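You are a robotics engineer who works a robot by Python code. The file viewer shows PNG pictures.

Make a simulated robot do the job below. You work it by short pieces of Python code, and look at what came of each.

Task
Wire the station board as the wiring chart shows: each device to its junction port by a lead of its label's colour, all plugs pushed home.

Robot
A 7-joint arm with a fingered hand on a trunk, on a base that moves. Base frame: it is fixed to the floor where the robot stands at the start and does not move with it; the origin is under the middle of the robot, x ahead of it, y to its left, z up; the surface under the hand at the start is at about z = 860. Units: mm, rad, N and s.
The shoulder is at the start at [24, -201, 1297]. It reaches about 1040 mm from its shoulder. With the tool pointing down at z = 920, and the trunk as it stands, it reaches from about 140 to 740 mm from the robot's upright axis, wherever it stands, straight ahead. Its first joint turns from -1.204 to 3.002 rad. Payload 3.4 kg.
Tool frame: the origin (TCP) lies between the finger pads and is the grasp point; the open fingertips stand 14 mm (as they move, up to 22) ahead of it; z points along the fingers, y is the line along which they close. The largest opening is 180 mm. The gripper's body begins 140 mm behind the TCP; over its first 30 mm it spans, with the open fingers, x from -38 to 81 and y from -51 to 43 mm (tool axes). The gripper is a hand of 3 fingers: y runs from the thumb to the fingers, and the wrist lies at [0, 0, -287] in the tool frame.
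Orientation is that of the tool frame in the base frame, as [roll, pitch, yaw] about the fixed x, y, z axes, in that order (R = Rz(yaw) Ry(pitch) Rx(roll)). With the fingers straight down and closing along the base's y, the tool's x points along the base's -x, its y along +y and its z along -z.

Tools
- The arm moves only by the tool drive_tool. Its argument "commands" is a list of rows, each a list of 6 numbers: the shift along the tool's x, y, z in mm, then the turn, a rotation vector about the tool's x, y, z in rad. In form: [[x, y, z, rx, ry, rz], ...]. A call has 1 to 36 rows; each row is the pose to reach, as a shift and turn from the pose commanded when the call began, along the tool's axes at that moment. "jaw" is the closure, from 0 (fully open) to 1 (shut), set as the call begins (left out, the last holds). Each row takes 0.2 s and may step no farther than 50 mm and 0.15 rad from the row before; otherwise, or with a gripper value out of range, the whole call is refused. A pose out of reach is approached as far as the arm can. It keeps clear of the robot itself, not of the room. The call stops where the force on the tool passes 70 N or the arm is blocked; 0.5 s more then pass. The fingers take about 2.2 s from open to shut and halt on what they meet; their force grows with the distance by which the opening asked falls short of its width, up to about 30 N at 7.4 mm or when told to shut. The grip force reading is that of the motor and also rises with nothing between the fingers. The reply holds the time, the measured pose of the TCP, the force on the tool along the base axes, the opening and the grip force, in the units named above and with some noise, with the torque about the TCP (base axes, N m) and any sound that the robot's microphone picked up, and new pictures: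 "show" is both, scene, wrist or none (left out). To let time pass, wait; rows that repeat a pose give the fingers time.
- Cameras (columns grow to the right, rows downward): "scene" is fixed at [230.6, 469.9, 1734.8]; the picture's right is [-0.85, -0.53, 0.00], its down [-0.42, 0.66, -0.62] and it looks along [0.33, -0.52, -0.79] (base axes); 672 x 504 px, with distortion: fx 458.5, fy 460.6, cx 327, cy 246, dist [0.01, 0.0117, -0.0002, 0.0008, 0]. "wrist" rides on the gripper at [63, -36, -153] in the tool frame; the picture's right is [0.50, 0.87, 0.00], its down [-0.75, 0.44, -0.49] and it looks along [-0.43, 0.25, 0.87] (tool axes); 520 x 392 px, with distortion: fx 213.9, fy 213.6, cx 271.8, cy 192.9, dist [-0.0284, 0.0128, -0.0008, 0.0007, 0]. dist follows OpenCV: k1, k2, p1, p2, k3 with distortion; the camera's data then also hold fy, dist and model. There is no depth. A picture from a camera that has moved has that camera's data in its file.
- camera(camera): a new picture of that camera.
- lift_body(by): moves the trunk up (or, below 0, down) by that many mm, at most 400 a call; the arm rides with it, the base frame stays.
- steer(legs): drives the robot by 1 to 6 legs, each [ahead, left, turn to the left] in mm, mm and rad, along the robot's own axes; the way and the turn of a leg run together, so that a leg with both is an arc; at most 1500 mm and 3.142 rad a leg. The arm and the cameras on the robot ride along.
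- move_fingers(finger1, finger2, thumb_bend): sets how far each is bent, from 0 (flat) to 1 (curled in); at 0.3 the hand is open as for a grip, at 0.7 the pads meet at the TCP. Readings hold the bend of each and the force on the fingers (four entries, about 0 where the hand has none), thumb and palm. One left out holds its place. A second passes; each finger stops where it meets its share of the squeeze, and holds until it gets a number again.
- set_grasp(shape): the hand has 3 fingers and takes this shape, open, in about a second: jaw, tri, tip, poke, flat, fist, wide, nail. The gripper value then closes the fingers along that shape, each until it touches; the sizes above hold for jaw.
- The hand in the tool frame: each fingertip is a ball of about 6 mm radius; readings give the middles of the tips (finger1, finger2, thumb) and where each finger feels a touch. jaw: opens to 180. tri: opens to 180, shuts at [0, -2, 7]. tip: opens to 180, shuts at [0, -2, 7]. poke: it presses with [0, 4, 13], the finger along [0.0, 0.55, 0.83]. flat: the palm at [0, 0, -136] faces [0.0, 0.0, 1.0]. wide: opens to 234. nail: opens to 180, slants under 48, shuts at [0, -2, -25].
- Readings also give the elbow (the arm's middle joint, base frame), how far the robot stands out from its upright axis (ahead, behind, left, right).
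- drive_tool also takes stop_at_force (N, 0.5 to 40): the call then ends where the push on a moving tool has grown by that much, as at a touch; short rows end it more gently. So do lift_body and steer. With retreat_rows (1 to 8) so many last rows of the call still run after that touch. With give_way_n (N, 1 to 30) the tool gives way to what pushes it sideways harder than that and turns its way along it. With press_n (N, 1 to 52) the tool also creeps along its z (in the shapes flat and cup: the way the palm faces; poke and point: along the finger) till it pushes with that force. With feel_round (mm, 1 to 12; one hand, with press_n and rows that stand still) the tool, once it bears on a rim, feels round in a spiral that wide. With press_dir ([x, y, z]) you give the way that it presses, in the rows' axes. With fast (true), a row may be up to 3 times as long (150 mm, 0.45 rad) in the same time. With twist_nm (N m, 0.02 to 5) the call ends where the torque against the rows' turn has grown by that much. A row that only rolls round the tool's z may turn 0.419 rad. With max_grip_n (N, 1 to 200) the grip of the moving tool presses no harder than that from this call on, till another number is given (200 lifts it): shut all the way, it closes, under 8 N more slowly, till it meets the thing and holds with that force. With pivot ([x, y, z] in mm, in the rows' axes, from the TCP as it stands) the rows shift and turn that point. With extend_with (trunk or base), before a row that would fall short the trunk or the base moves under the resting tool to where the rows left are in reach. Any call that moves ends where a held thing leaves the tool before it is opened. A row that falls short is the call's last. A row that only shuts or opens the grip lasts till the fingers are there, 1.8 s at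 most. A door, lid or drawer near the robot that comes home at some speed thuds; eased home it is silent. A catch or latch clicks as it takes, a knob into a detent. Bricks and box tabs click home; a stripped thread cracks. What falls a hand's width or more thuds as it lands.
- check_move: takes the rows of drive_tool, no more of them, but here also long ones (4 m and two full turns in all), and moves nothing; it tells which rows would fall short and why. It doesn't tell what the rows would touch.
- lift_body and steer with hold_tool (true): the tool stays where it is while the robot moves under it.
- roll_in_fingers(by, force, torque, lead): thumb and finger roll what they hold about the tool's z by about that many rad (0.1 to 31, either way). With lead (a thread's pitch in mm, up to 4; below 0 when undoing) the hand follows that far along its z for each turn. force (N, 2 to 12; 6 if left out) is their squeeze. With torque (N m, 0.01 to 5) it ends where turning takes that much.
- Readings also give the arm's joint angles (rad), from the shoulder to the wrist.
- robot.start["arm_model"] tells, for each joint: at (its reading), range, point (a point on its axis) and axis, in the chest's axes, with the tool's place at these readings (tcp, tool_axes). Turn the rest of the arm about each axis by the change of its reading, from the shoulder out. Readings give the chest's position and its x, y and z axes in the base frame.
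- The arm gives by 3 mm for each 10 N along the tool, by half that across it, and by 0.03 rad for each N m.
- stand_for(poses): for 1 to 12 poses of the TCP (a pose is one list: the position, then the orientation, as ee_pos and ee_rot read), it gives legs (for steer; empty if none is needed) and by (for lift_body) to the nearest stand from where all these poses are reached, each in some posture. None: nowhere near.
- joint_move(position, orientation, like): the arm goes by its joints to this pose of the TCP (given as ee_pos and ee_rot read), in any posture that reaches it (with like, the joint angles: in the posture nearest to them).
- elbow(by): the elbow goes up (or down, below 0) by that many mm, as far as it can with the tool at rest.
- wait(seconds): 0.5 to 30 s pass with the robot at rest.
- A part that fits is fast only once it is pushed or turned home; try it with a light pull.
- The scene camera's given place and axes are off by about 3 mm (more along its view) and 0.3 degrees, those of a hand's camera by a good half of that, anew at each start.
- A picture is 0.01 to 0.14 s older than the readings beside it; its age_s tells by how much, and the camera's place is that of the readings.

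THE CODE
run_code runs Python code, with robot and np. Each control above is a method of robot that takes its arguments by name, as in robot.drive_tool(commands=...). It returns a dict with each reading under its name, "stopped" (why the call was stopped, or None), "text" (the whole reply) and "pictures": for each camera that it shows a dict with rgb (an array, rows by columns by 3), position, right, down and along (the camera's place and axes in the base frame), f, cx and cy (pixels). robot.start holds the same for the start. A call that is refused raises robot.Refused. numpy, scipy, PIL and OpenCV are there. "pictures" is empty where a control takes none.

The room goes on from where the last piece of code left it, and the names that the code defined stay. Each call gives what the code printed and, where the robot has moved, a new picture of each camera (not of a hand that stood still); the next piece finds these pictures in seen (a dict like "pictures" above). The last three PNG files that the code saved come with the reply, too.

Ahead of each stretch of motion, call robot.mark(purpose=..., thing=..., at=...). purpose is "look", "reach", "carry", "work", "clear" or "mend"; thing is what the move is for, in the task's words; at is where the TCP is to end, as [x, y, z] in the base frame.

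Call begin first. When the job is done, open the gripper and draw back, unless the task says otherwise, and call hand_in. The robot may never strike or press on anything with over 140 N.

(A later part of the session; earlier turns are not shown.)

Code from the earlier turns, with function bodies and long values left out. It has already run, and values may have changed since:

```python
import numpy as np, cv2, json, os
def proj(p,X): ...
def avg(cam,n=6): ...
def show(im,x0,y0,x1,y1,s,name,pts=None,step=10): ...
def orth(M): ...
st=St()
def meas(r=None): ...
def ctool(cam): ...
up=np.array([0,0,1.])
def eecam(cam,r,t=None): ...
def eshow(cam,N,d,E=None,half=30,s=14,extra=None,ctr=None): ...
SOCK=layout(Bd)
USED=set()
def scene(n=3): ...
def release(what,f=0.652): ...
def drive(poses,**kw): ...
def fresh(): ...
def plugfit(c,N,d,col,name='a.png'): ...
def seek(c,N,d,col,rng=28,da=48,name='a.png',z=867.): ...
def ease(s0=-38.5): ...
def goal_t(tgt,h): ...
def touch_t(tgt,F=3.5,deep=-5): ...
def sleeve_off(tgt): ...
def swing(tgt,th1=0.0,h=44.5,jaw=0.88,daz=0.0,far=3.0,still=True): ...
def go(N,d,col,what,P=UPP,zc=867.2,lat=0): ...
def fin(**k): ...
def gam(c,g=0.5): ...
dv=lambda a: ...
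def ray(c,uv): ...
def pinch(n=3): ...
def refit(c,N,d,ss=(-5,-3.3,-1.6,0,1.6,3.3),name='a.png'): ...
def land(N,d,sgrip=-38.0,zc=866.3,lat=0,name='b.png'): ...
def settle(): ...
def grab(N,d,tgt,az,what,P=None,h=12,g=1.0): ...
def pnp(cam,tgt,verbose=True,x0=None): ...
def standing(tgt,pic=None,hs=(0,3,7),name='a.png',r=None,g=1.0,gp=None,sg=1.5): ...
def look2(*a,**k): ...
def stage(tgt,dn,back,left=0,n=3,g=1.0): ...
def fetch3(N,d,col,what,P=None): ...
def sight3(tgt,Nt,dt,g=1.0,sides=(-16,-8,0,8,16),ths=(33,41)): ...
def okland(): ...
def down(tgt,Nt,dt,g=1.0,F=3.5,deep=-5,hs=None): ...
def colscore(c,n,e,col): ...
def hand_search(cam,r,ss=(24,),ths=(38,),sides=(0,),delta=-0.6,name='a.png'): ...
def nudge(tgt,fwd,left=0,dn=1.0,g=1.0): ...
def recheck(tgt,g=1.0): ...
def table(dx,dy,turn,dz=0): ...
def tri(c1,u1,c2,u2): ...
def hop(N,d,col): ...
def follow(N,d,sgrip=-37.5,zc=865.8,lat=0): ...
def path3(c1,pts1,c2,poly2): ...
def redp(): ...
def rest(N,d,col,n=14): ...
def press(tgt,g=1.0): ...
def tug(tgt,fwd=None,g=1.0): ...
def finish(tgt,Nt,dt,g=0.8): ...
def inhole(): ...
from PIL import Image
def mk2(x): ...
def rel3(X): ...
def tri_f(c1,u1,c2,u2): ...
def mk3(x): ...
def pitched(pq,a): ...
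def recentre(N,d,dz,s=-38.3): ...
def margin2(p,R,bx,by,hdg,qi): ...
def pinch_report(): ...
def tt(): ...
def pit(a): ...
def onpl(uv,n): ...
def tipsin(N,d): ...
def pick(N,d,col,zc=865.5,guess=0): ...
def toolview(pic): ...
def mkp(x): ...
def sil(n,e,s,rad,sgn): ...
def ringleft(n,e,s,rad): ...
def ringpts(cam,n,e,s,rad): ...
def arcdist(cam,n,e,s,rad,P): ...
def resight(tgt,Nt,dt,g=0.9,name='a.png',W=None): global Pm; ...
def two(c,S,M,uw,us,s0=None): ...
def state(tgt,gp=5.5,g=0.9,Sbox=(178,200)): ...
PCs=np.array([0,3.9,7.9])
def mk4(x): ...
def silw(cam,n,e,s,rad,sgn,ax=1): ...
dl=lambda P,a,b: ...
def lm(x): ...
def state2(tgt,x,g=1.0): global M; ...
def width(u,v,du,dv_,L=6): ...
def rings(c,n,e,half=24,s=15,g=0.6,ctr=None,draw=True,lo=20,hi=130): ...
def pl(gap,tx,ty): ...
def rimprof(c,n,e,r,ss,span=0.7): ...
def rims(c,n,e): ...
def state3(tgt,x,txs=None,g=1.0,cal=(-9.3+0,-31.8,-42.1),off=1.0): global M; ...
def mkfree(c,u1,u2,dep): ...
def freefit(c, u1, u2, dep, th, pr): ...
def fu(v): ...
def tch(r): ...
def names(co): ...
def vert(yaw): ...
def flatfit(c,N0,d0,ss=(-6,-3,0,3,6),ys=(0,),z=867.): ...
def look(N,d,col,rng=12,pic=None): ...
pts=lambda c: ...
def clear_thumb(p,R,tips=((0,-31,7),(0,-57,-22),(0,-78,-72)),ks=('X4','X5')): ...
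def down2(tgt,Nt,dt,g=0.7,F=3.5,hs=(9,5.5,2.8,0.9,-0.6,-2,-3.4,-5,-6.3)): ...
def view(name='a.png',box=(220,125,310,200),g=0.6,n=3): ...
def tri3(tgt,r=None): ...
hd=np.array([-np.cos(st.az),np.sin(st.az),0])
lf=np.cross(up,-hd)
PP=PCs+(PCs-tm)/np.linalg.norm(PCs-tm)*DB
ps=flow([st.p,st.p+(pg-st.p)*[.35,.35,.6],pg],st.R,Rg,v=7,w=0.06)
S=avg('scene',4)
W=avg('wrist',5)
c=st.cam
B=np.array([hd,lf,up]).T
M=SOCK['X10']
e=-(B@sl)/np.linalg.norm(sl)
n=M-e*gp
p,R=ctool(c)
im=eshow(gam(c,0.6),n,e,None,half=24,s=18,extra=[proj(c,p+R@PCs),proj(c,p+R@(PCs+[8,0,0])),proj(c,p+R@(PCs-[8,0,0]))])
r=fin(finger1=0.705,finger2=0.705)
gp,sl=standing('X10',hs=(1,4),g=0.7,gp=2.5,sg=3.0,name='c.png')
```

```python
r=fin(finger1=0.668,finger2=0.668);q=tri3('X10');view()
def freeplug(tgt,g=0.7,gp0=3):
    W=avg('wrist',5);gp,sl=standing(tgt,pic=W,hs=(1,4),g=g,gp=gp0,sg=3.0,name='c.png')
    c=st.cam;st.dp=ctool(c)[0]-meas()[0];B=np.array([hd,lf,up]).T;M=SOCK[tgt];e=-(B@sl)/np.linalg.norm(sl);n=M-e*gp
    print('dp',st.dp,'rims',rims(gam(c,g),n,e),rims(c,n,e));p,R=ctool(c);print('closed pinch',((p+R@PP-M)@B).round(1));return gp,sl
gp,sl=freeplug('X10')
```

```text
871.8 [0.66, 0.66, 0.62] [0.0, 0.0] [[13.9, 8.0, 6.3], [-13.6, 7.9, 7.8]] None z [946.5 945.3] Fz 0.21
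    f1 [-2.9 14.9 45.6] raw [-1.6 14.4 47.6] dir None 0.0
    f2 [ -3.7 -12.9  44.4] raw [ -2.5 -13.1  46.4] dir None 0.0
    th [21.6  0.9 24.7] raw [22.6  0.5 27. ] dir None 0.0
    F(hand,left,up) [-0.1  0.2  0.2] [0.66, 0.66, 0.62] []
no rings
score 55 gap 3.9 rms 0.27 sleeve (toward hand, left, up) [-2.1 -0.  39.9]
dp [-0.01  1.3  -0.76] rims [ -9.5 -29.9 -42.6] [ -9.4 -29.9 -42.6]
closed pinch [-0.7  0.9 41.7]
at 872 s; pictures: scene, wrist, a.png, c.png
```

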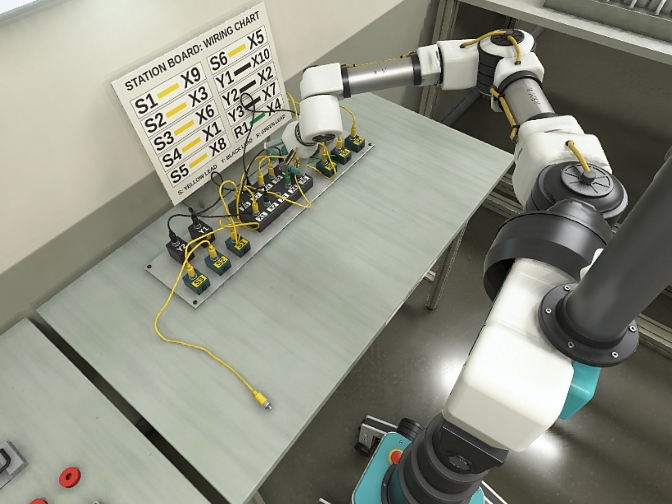

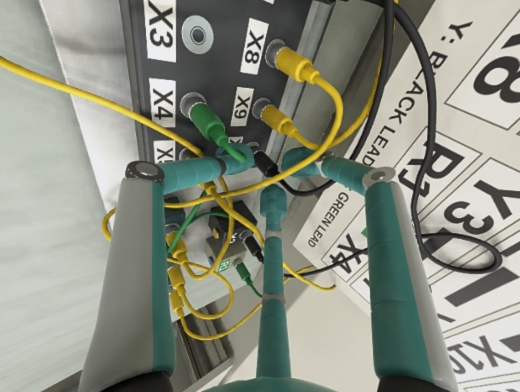

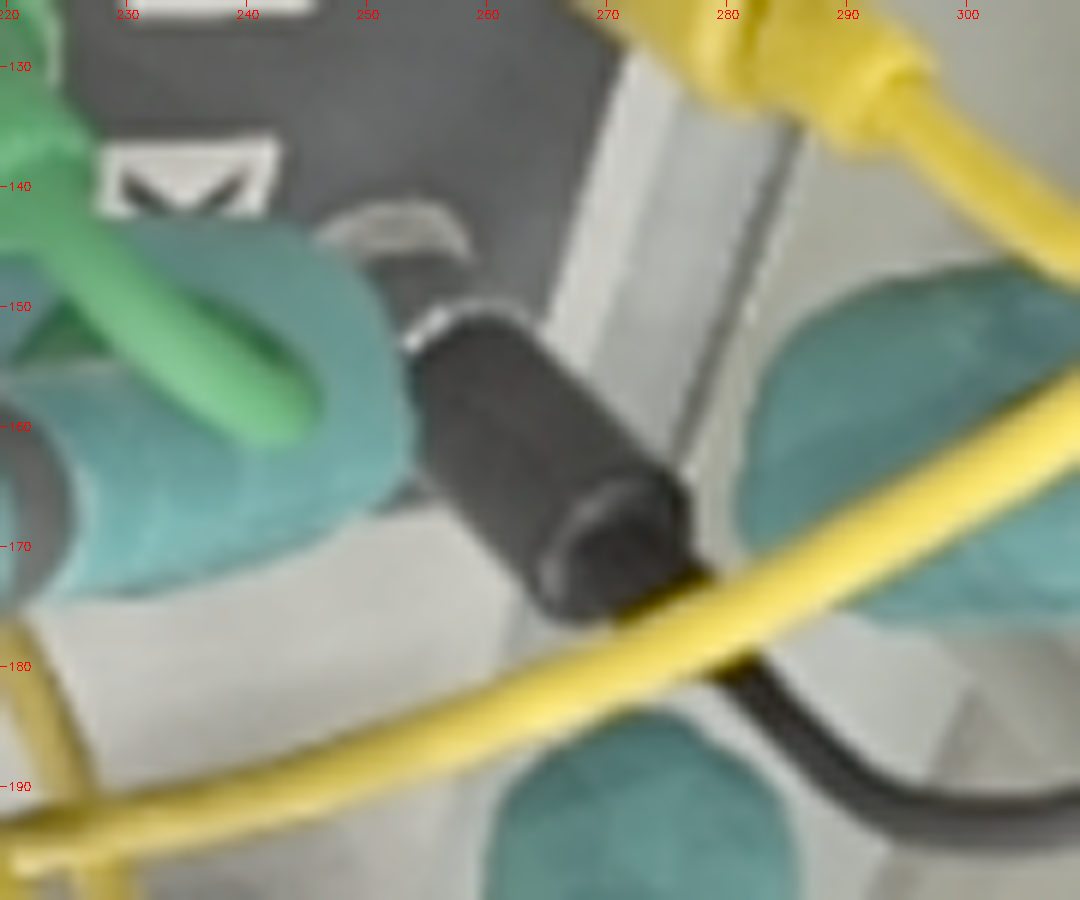

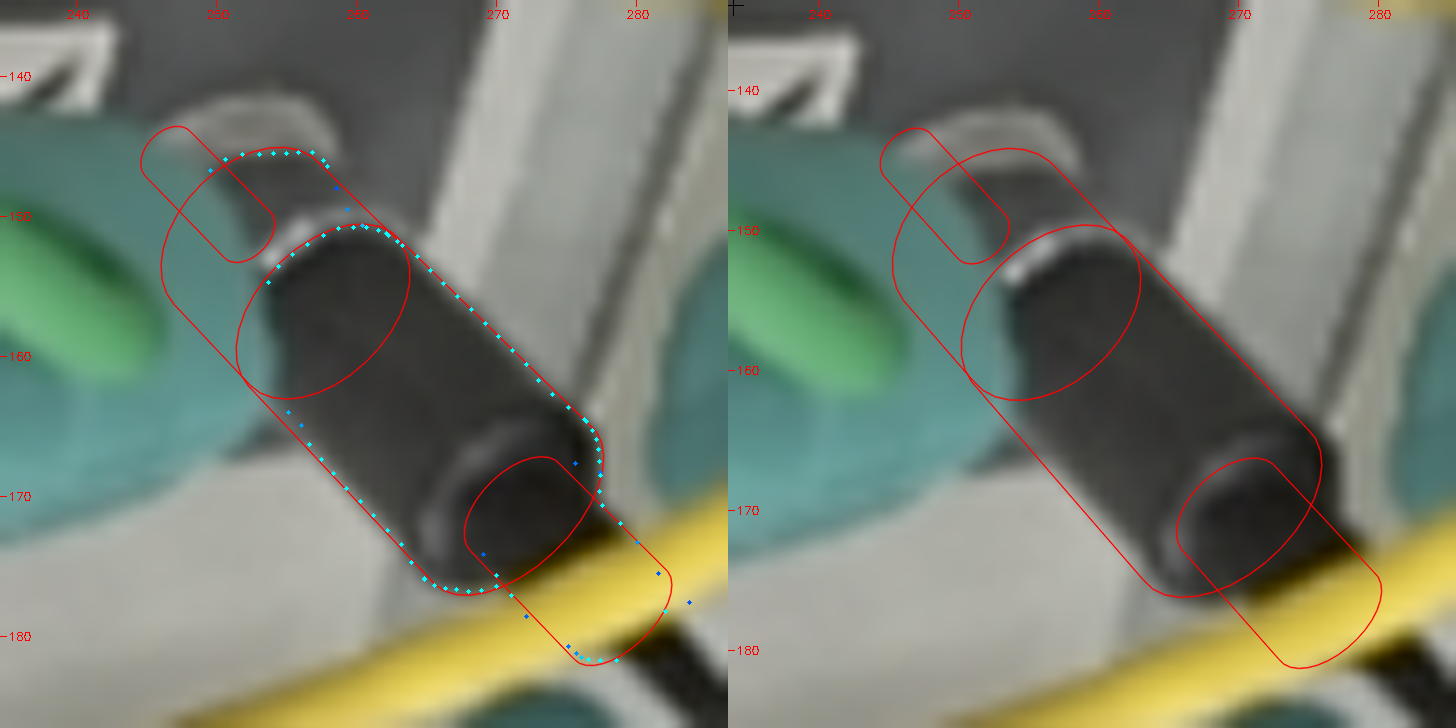

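```python
p0,R0=st.p.copy(),st.R.copy()
r=drive([(p0+(hd*3.6+lf*0.9-up*1.2)*f,R0) for f in (.6,1)],show='wrist');print(r['time'],r['stopped'],r['ee_pos']);q=tri3('X10')
gp,sl=freeplug('X10')
r=fin(finger1=0.705,finger2=0.705);q=tri3('X10');view()
gp,sl=freeplug('X10')
```

```text
872.6 None [813.8, -238.8, 943.5]
    f1 [ 1.6 15.7 42.8] raw [ 2.9 15.2 44.8] dir None 0.0
    f2 [  0.8 -12.1  41.6] raw [  2.  -12.3  43.6] dir None 0.0
    th [26.1  1.6 21.9] raw [27.1  1.3 24.2] dir None 0.1
    F(hand,left,up) [-0.9  0.2 -0.1] [0.66, 0.66, 0.62] []
no rings
score 60 gap 2.4 rms 0.28 sleeve (toward hand, left, up) [ 0.2  0.3 38.4]
dp [-0.01  1.3  -0.76] rims [ -9.6 -30.7 -42.5] [ -9.5 -30.7 -42.5]
closed pinch [ 3.8  1.7 38.9]
   873.8 [0.69, 0.69, 0.62] [5.0, 5.6] [[8.3, 4.9, 8.4], [-8.1, 2.7, 8.0]] [[4.2, 3.2, 6.8], [-4.3, 2.0, 9.0], None] z [941.8 940.6] Fz 1.37
    f1 [ 2.  10.6 40.8] raw [ 3.3 10.2 42.8] dir [ 2.3 -4.1  0.1] 5.0
    f2 [ 4.1 -6.  39.7] raw [ 5.3 -6.2 41.7] dir [-0.1  3.8 -1.2] 5.6
    th [25.4  2.3 23.4] raw [26.4  1.9 25.7] dir None 0.0
    F(hand,left,up) [-0.7 -0.1  2. ] [0.69, 0.69, 0.62] []
pnp [-0.49  1.05  0.17  0.52 -0.09  4.59] {'X3': 0.05, 'X10': 0.11} TCP shift [0.01 1.52 0.13]
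score 41 gap 3.3 rms 0.34 sleeve (toward hand, left, up) [-1.  -0.5 39.2]
dp [0.01 1.52 0.13] rims [ -9.1 -29.2 -41.4] [ -9.  -29.2 -41.3]
closed pinch [ 3.3  2.5 41.4]
at 874 s; pictures: scene, wrist, a.png, c.png
```

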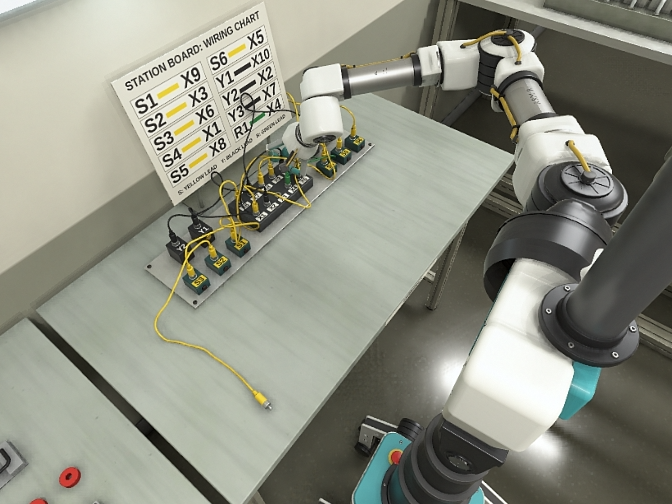

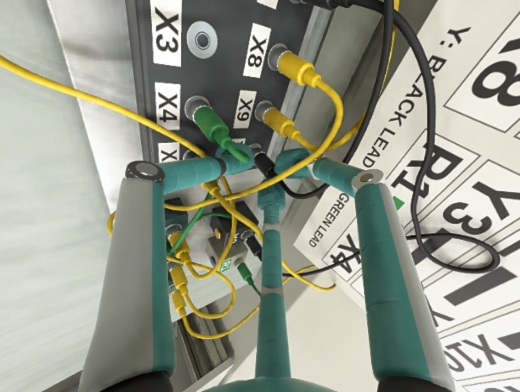

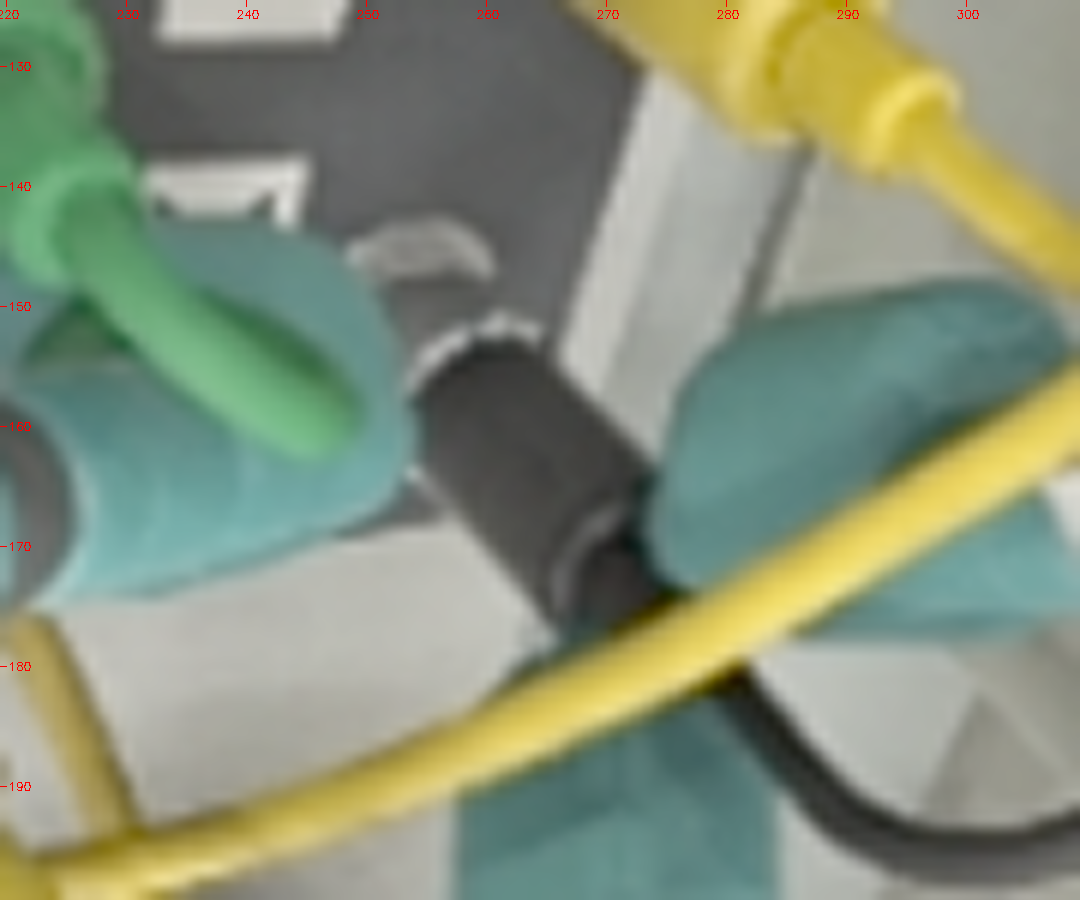

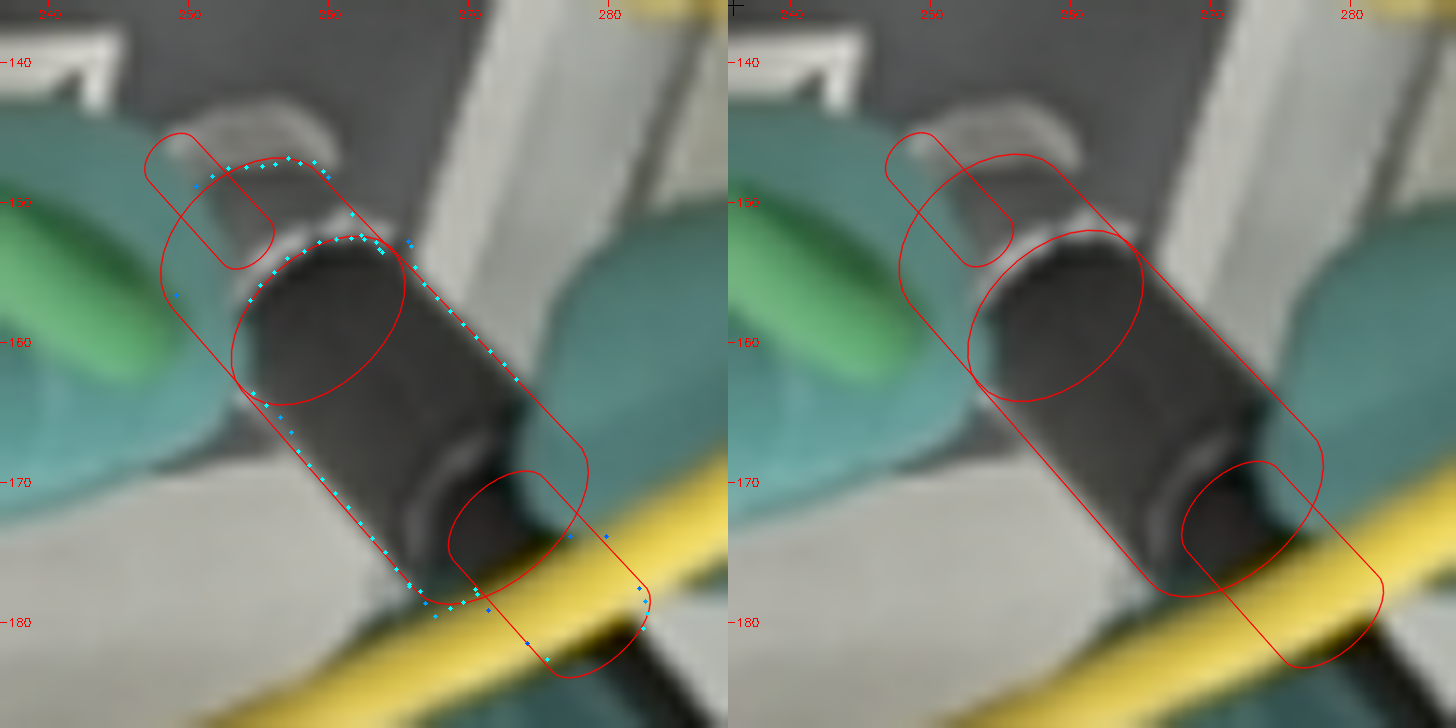

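```python
robot.mark(purpose='work',thing='press the black plug home in X10',at=[float(v) for v in st.p+hd*3-up*14])
o=stage('X10',8,0.2,-1.4,n=4,g=0.7);print(st.snap);q=tri3('X10')
```

```text
875.2 None [[8.2, 6.4, 8.6], [-8.4, 7.1, 8.7]]
   pinch rel socket (toward hand, left, up) [ 1.3  2.  38. ] half width 8.3 F [-0.4, -0.1, 11.3] ff [5.6, 7.3] 0.0 []
no rings
score 44 gap 2.6 rms 0.37 sleeve (toward hand, left, up) [ 0.7 -0.3 38.6]
False
    f1 [ 1.6 10.4 37.9] raw [ 2.8  9.7 39. ] dir [ 0.6 -4.5  0.3] 5.6
    f2 [ 1.  -6.4 38.2] raw [ 2.2 -6.9 39.3] dir [ 1.4  3.9 -1.7] 7.3
    th [26.2  2.  19.5] raw [27.1  1.5 21. ] dir None 0.0
    F(hand,left,up) [ 0.3 -0.2 11.3] [0.68, 0.68, 0.62] []
at 875 s; pictures: scene, wrist, a.png
```

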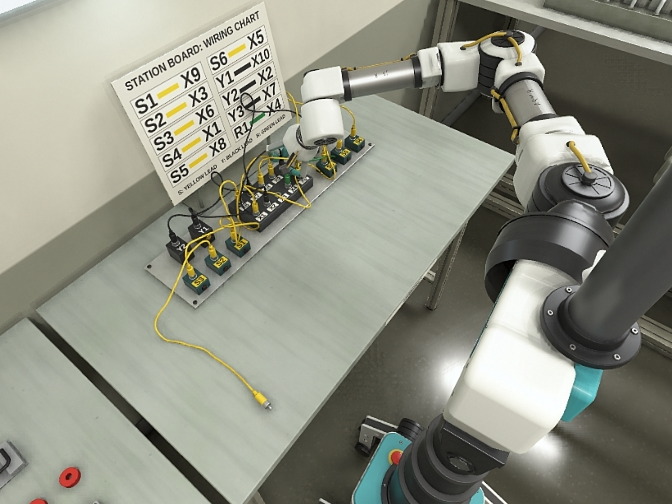

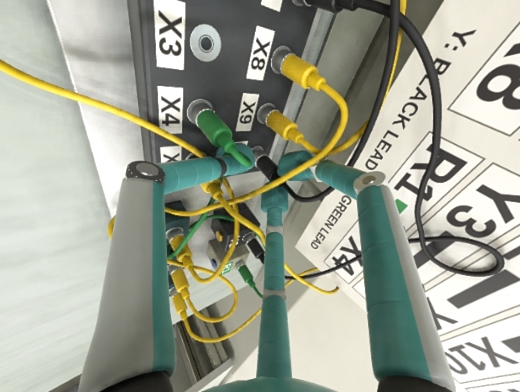

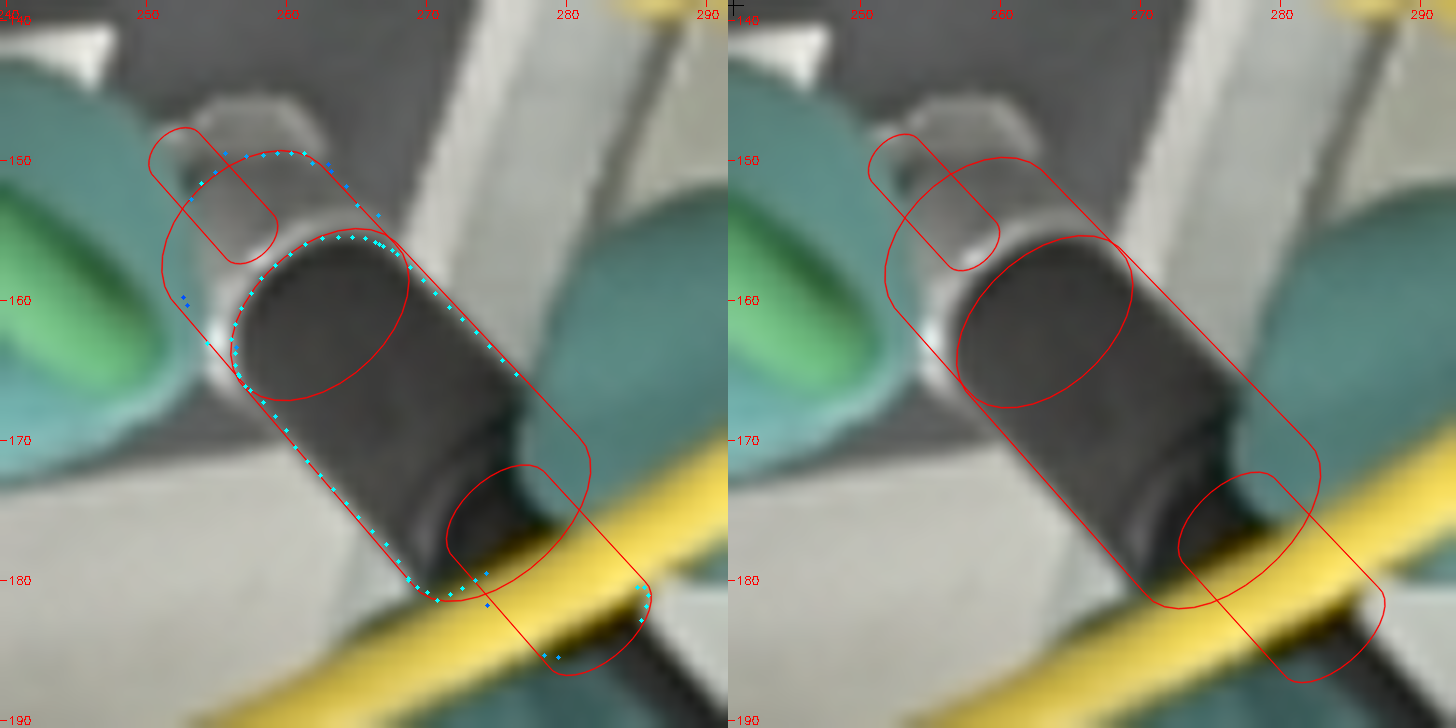

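```python
o=stage('X10',5,0.4,-1.3,n=3,g=0.7);print(st.snap);q=tri3('X10')
```

```text
876.3 None [[7.4, 7.2, 7.4], [-8.4, 7.1, 8.7]]
   pinch rel socket (toward hand, left, up) [ 1.4  0.3 36.2] half width 7.9 F [-0.2, 1.0, 12.1] ff [5.8, 6.6] 0.0 ['heard: snap']
no rings
score 46 gap -0.5 rms 0.35 sleeve (toward hand, left, up) [-0.6 -2.5 35.5]
True
    f1 [ 1.8  8.3 36.7] raw [ 3.   7.6 37.8] dir [ 0.7 -4.  -2.9] 5.8
    f2 [ 1.1 -7.6 35.6] raw [ 2.2 -8.2 36.7] dir [ 1.3  2.5 -0.7] 6.6
    th [25.9  0.6 17.9] raw [26.8  0.1 19.3] dir None 0.0
    F(hand,left,up) [ 0.6  0.8 12.1] [0.68, 0.68, 0.62] ['heard: snap']
at 876 s; pictures: scene, wrist, a.png
```

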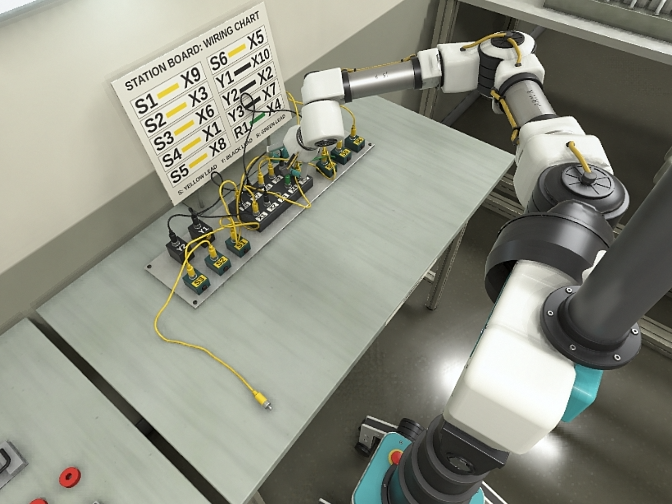

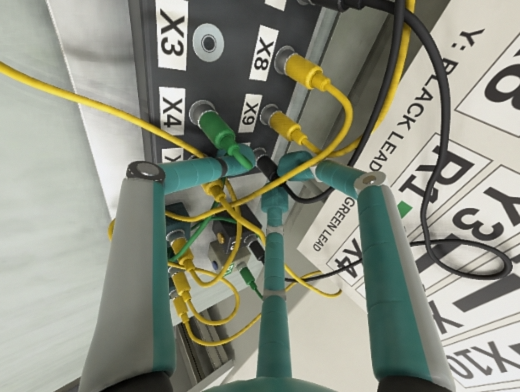

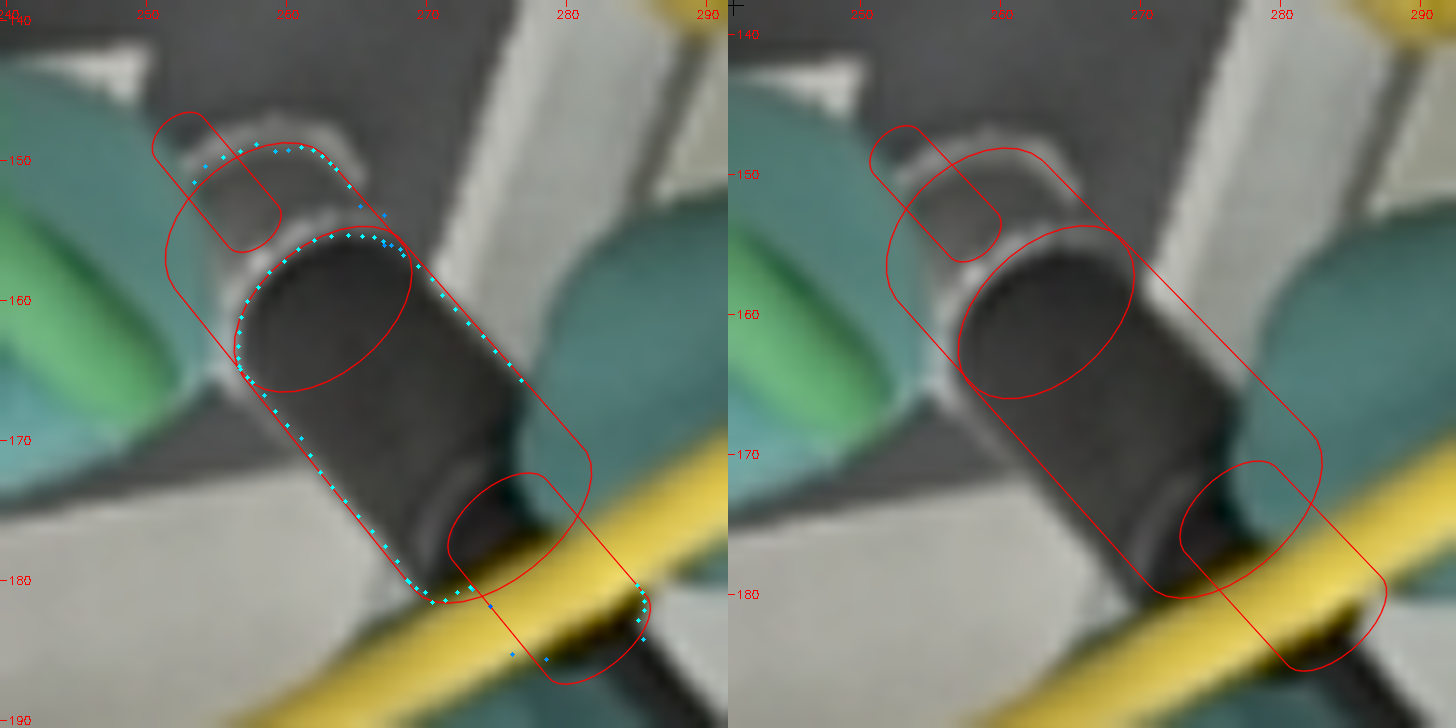

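```python
gp=tug('X10',fwd=4.0,g=0.7);q=tri3('X10')
S=scene(4);Image.fromarray(cv2.resize(S['rgb'][60:450,120:420],None,fx=3,fy=3,interpolation=cv2.INTER_CUBIC)).save('b.png')
```

```text
pinch rel socket (toward hand, left, up) [ 1.5 -3.2 40.1] half width 8.9 F [0.6, 0.3, -2.7] ff [3.2, 2.6] 0.0 []
no rings
score 35 gap -2.1 rms 0.36 sleeve (toward hand, left, up) [-3.6 -8.  32.8]
    f1 [ 1.   5.9 39.3] raw [ 2.2  5.2 40.5] dir [ 2.  -6.   0.4] 3.2
    f2 [  1.9 -12.2  41. ] raw [  3.  -12.7  42.1] dir [ 0.7  5.1 -1.5] 2.6
    th [21.6 -2.6 24.4] raw [22.5 -3.1 25.8] dir None 0.0
    F(hand,left,up) [-0.4  0.5 -2.7] [0.69, 0.69, 0.62] []
at 878 s; pictures: scene, wrist, c.png, b.png
```

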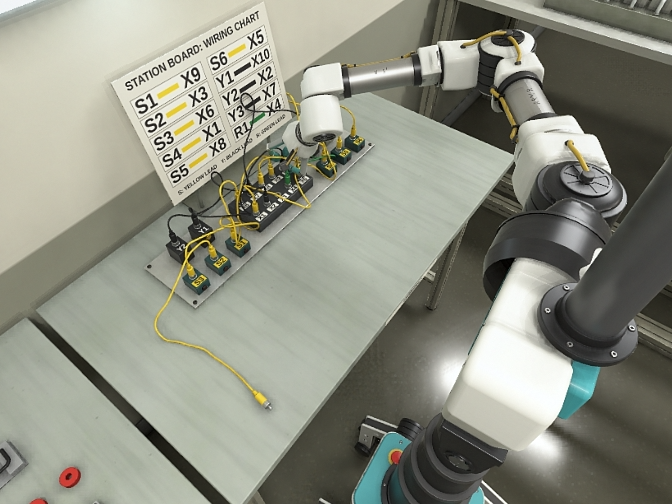

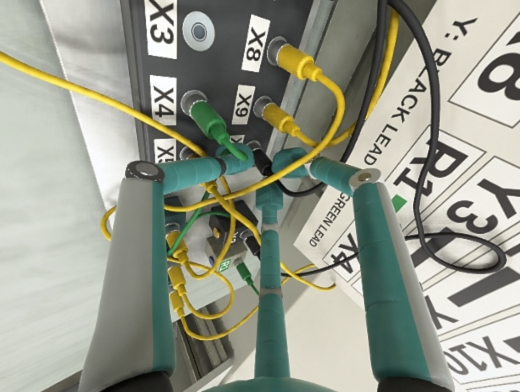

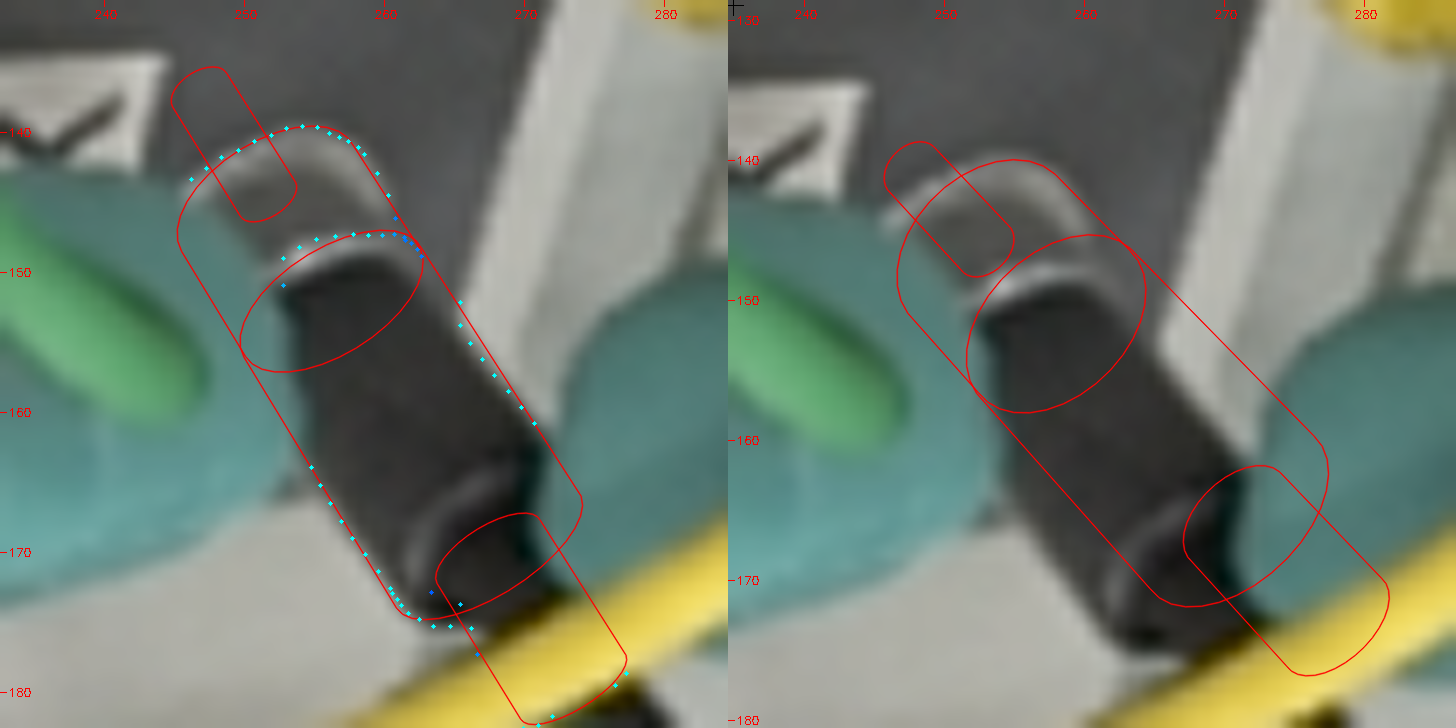

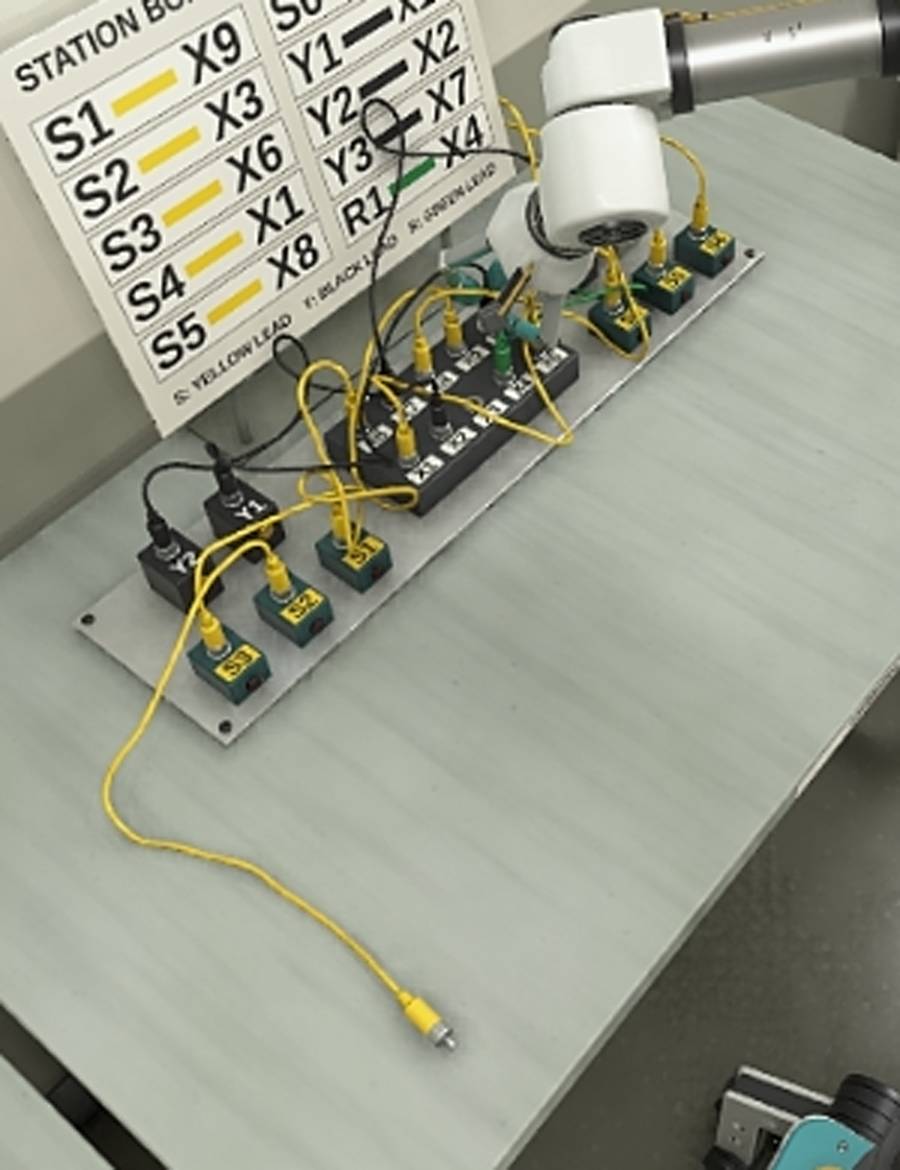

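```python
USED.add('X10')
release('black plug in X10',0.662)
gp,sl=freeplug('X10',gp0=0)
st.col='y';N,d=seek(scene(3),np.array([490,276,867.]),dv(-11),'y',rng=20,da=25,name='a.png')
```

```text
open [[12.3, 6.8, 6.7], [-13.9, 7.3, 6.7], [-0.4, -22.3, 7.6]] [0.0, 0.0, 0.1, 0.1, 0.0, 0.1]
no rings
score 44 gap -0.5 rms 0.38 sleeve (toward hand, left, up) [-2.6 -1.7 35.4]
dp [-0.01  1.3  -0.76] rims [ -9.6 -29.8 -43.7] [ -9.5 -29.8 -43.6]
closed pinch [-0.6 -0.9 41.1]
plug [488. 277. 867.] yaw -11.4 match 36 rms 0.34 n=145 moved [-2.  1.]
at 879 s; pictures: scene, wrist, c.png, a.png
```

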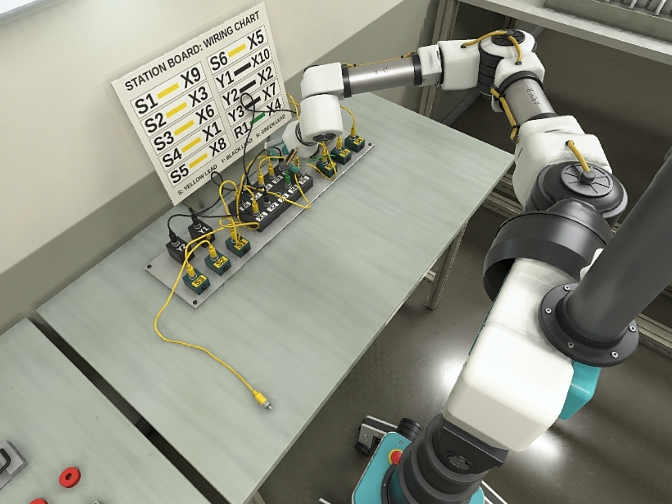

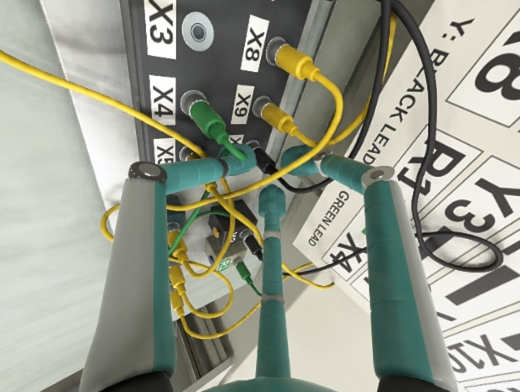

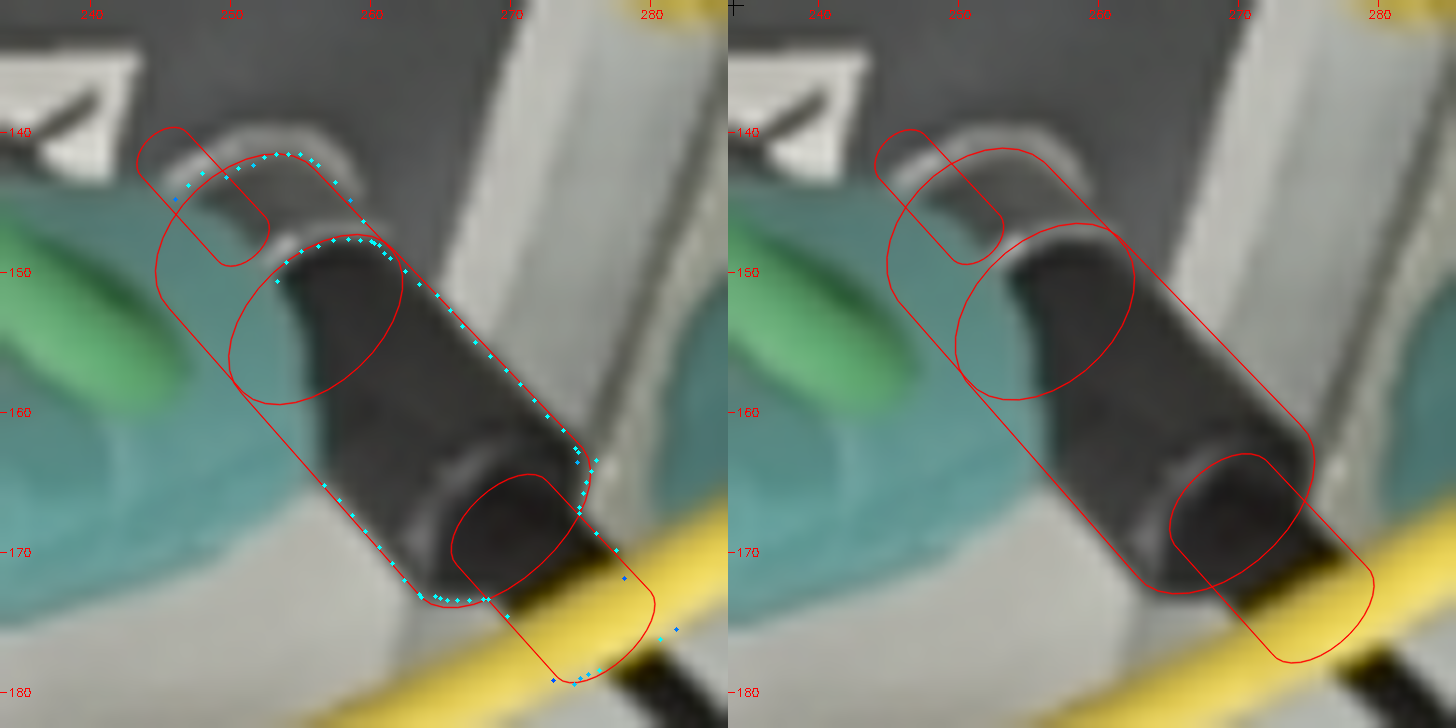

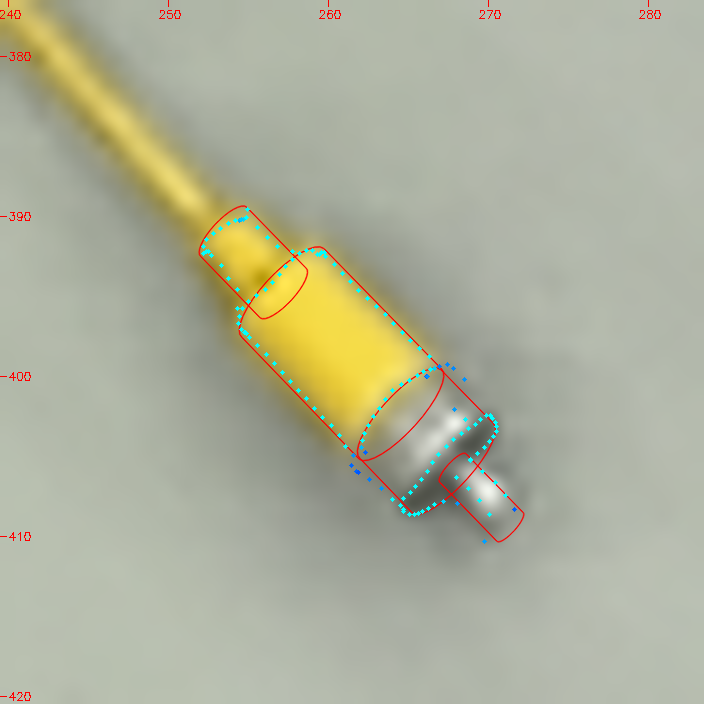

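```python
st.p,st.R=meas();p0,R0=st.p.copy(),st.R.copy()
q1=p0-R0[:,2]*75+up*28
robot.mark(purpose='clear',thing='black plug in X10',at=[float(v) for v in q1])
r=drive([(p0+(q1-p0)*f,R0) for f in (0.13,0.42,0.75,1.0)],show='both');print(r['time'],r['stopped'],r['ee_pos'],r['force'],r['finger forces'])
W=avg('wrist',3);Image.fromarray(cv2.resize(W['rgb'],None,fx=2.2,fy=2.2,interpolation=cv2.INTER_CUBIC)).save('a.png')
S=scene(4);Image.fromarray(cv2.resize(S['rgb'][80:300,160:400],None,fx=4.5,fy=4.5,interpolation=cv2.INTER_CUBIC)).save('b.png')
```

```text
880.0 None [774.2, -224.9, 1032.4] [-0.5, 0.1, 0.2] [0.1, 0.0, 0.1, 0.0, 0.1, 0.0]
at 880 s; pictures: scene, wrist, a.png, b.png
```

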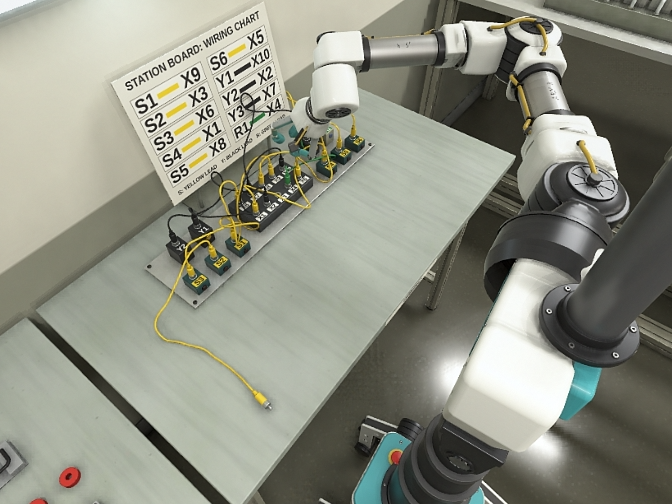

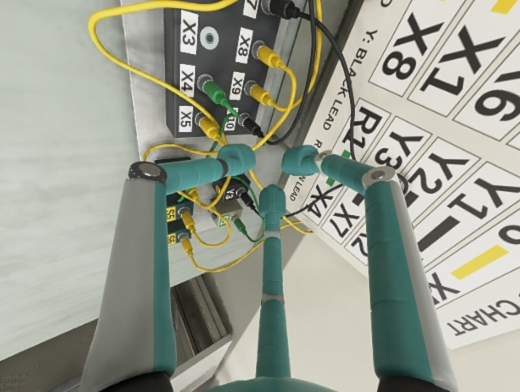

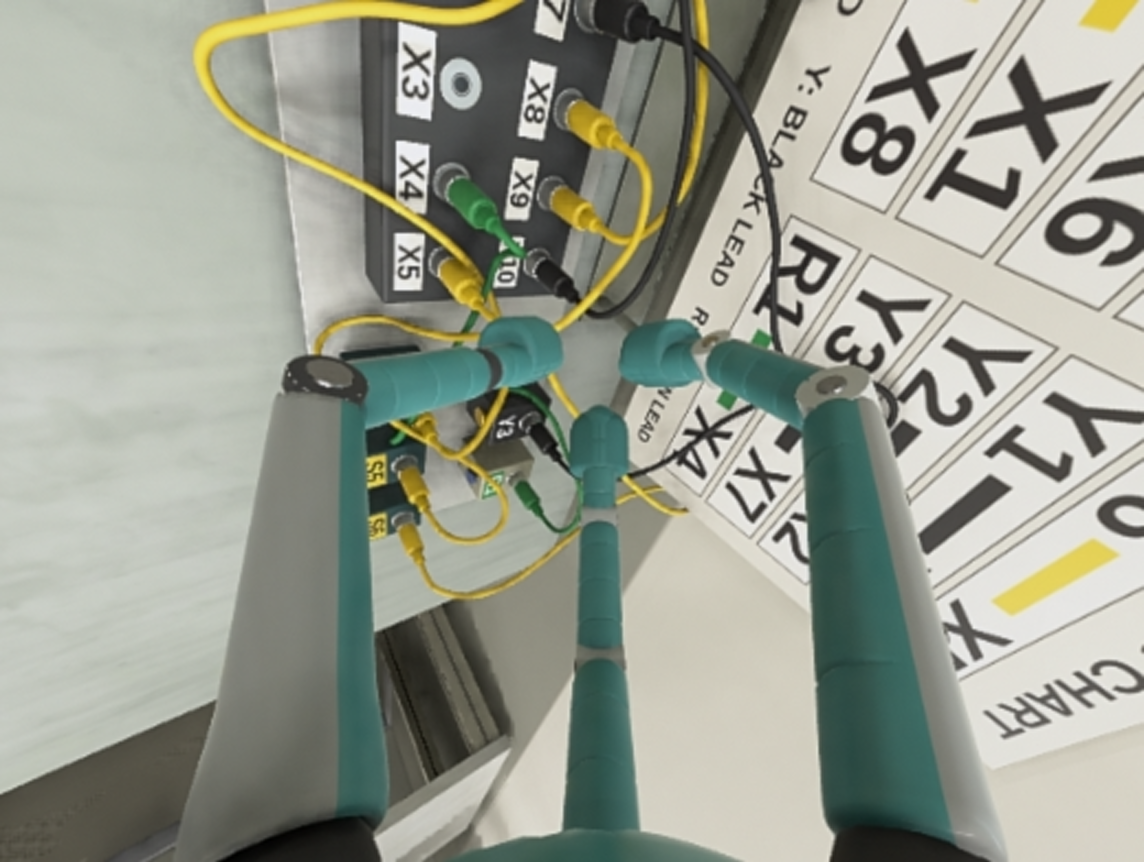

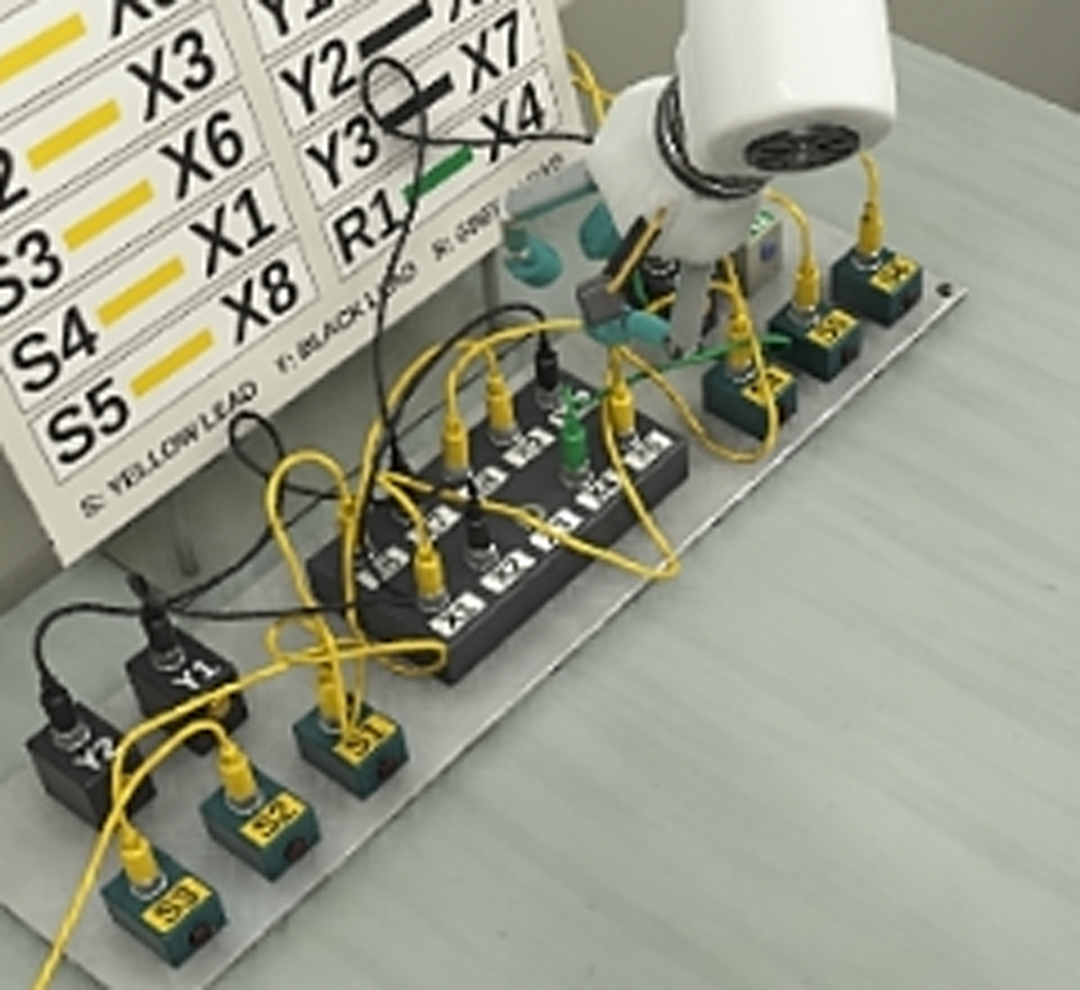

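```python
Wc=eecam(W,st.r)
show(W['rgb'],60,0,300,160,5,'a.png');show(S['rgb'],235,160,325,220,13,'b.png');
```

```text
at 880 s; pictures: a.png, b.png
```

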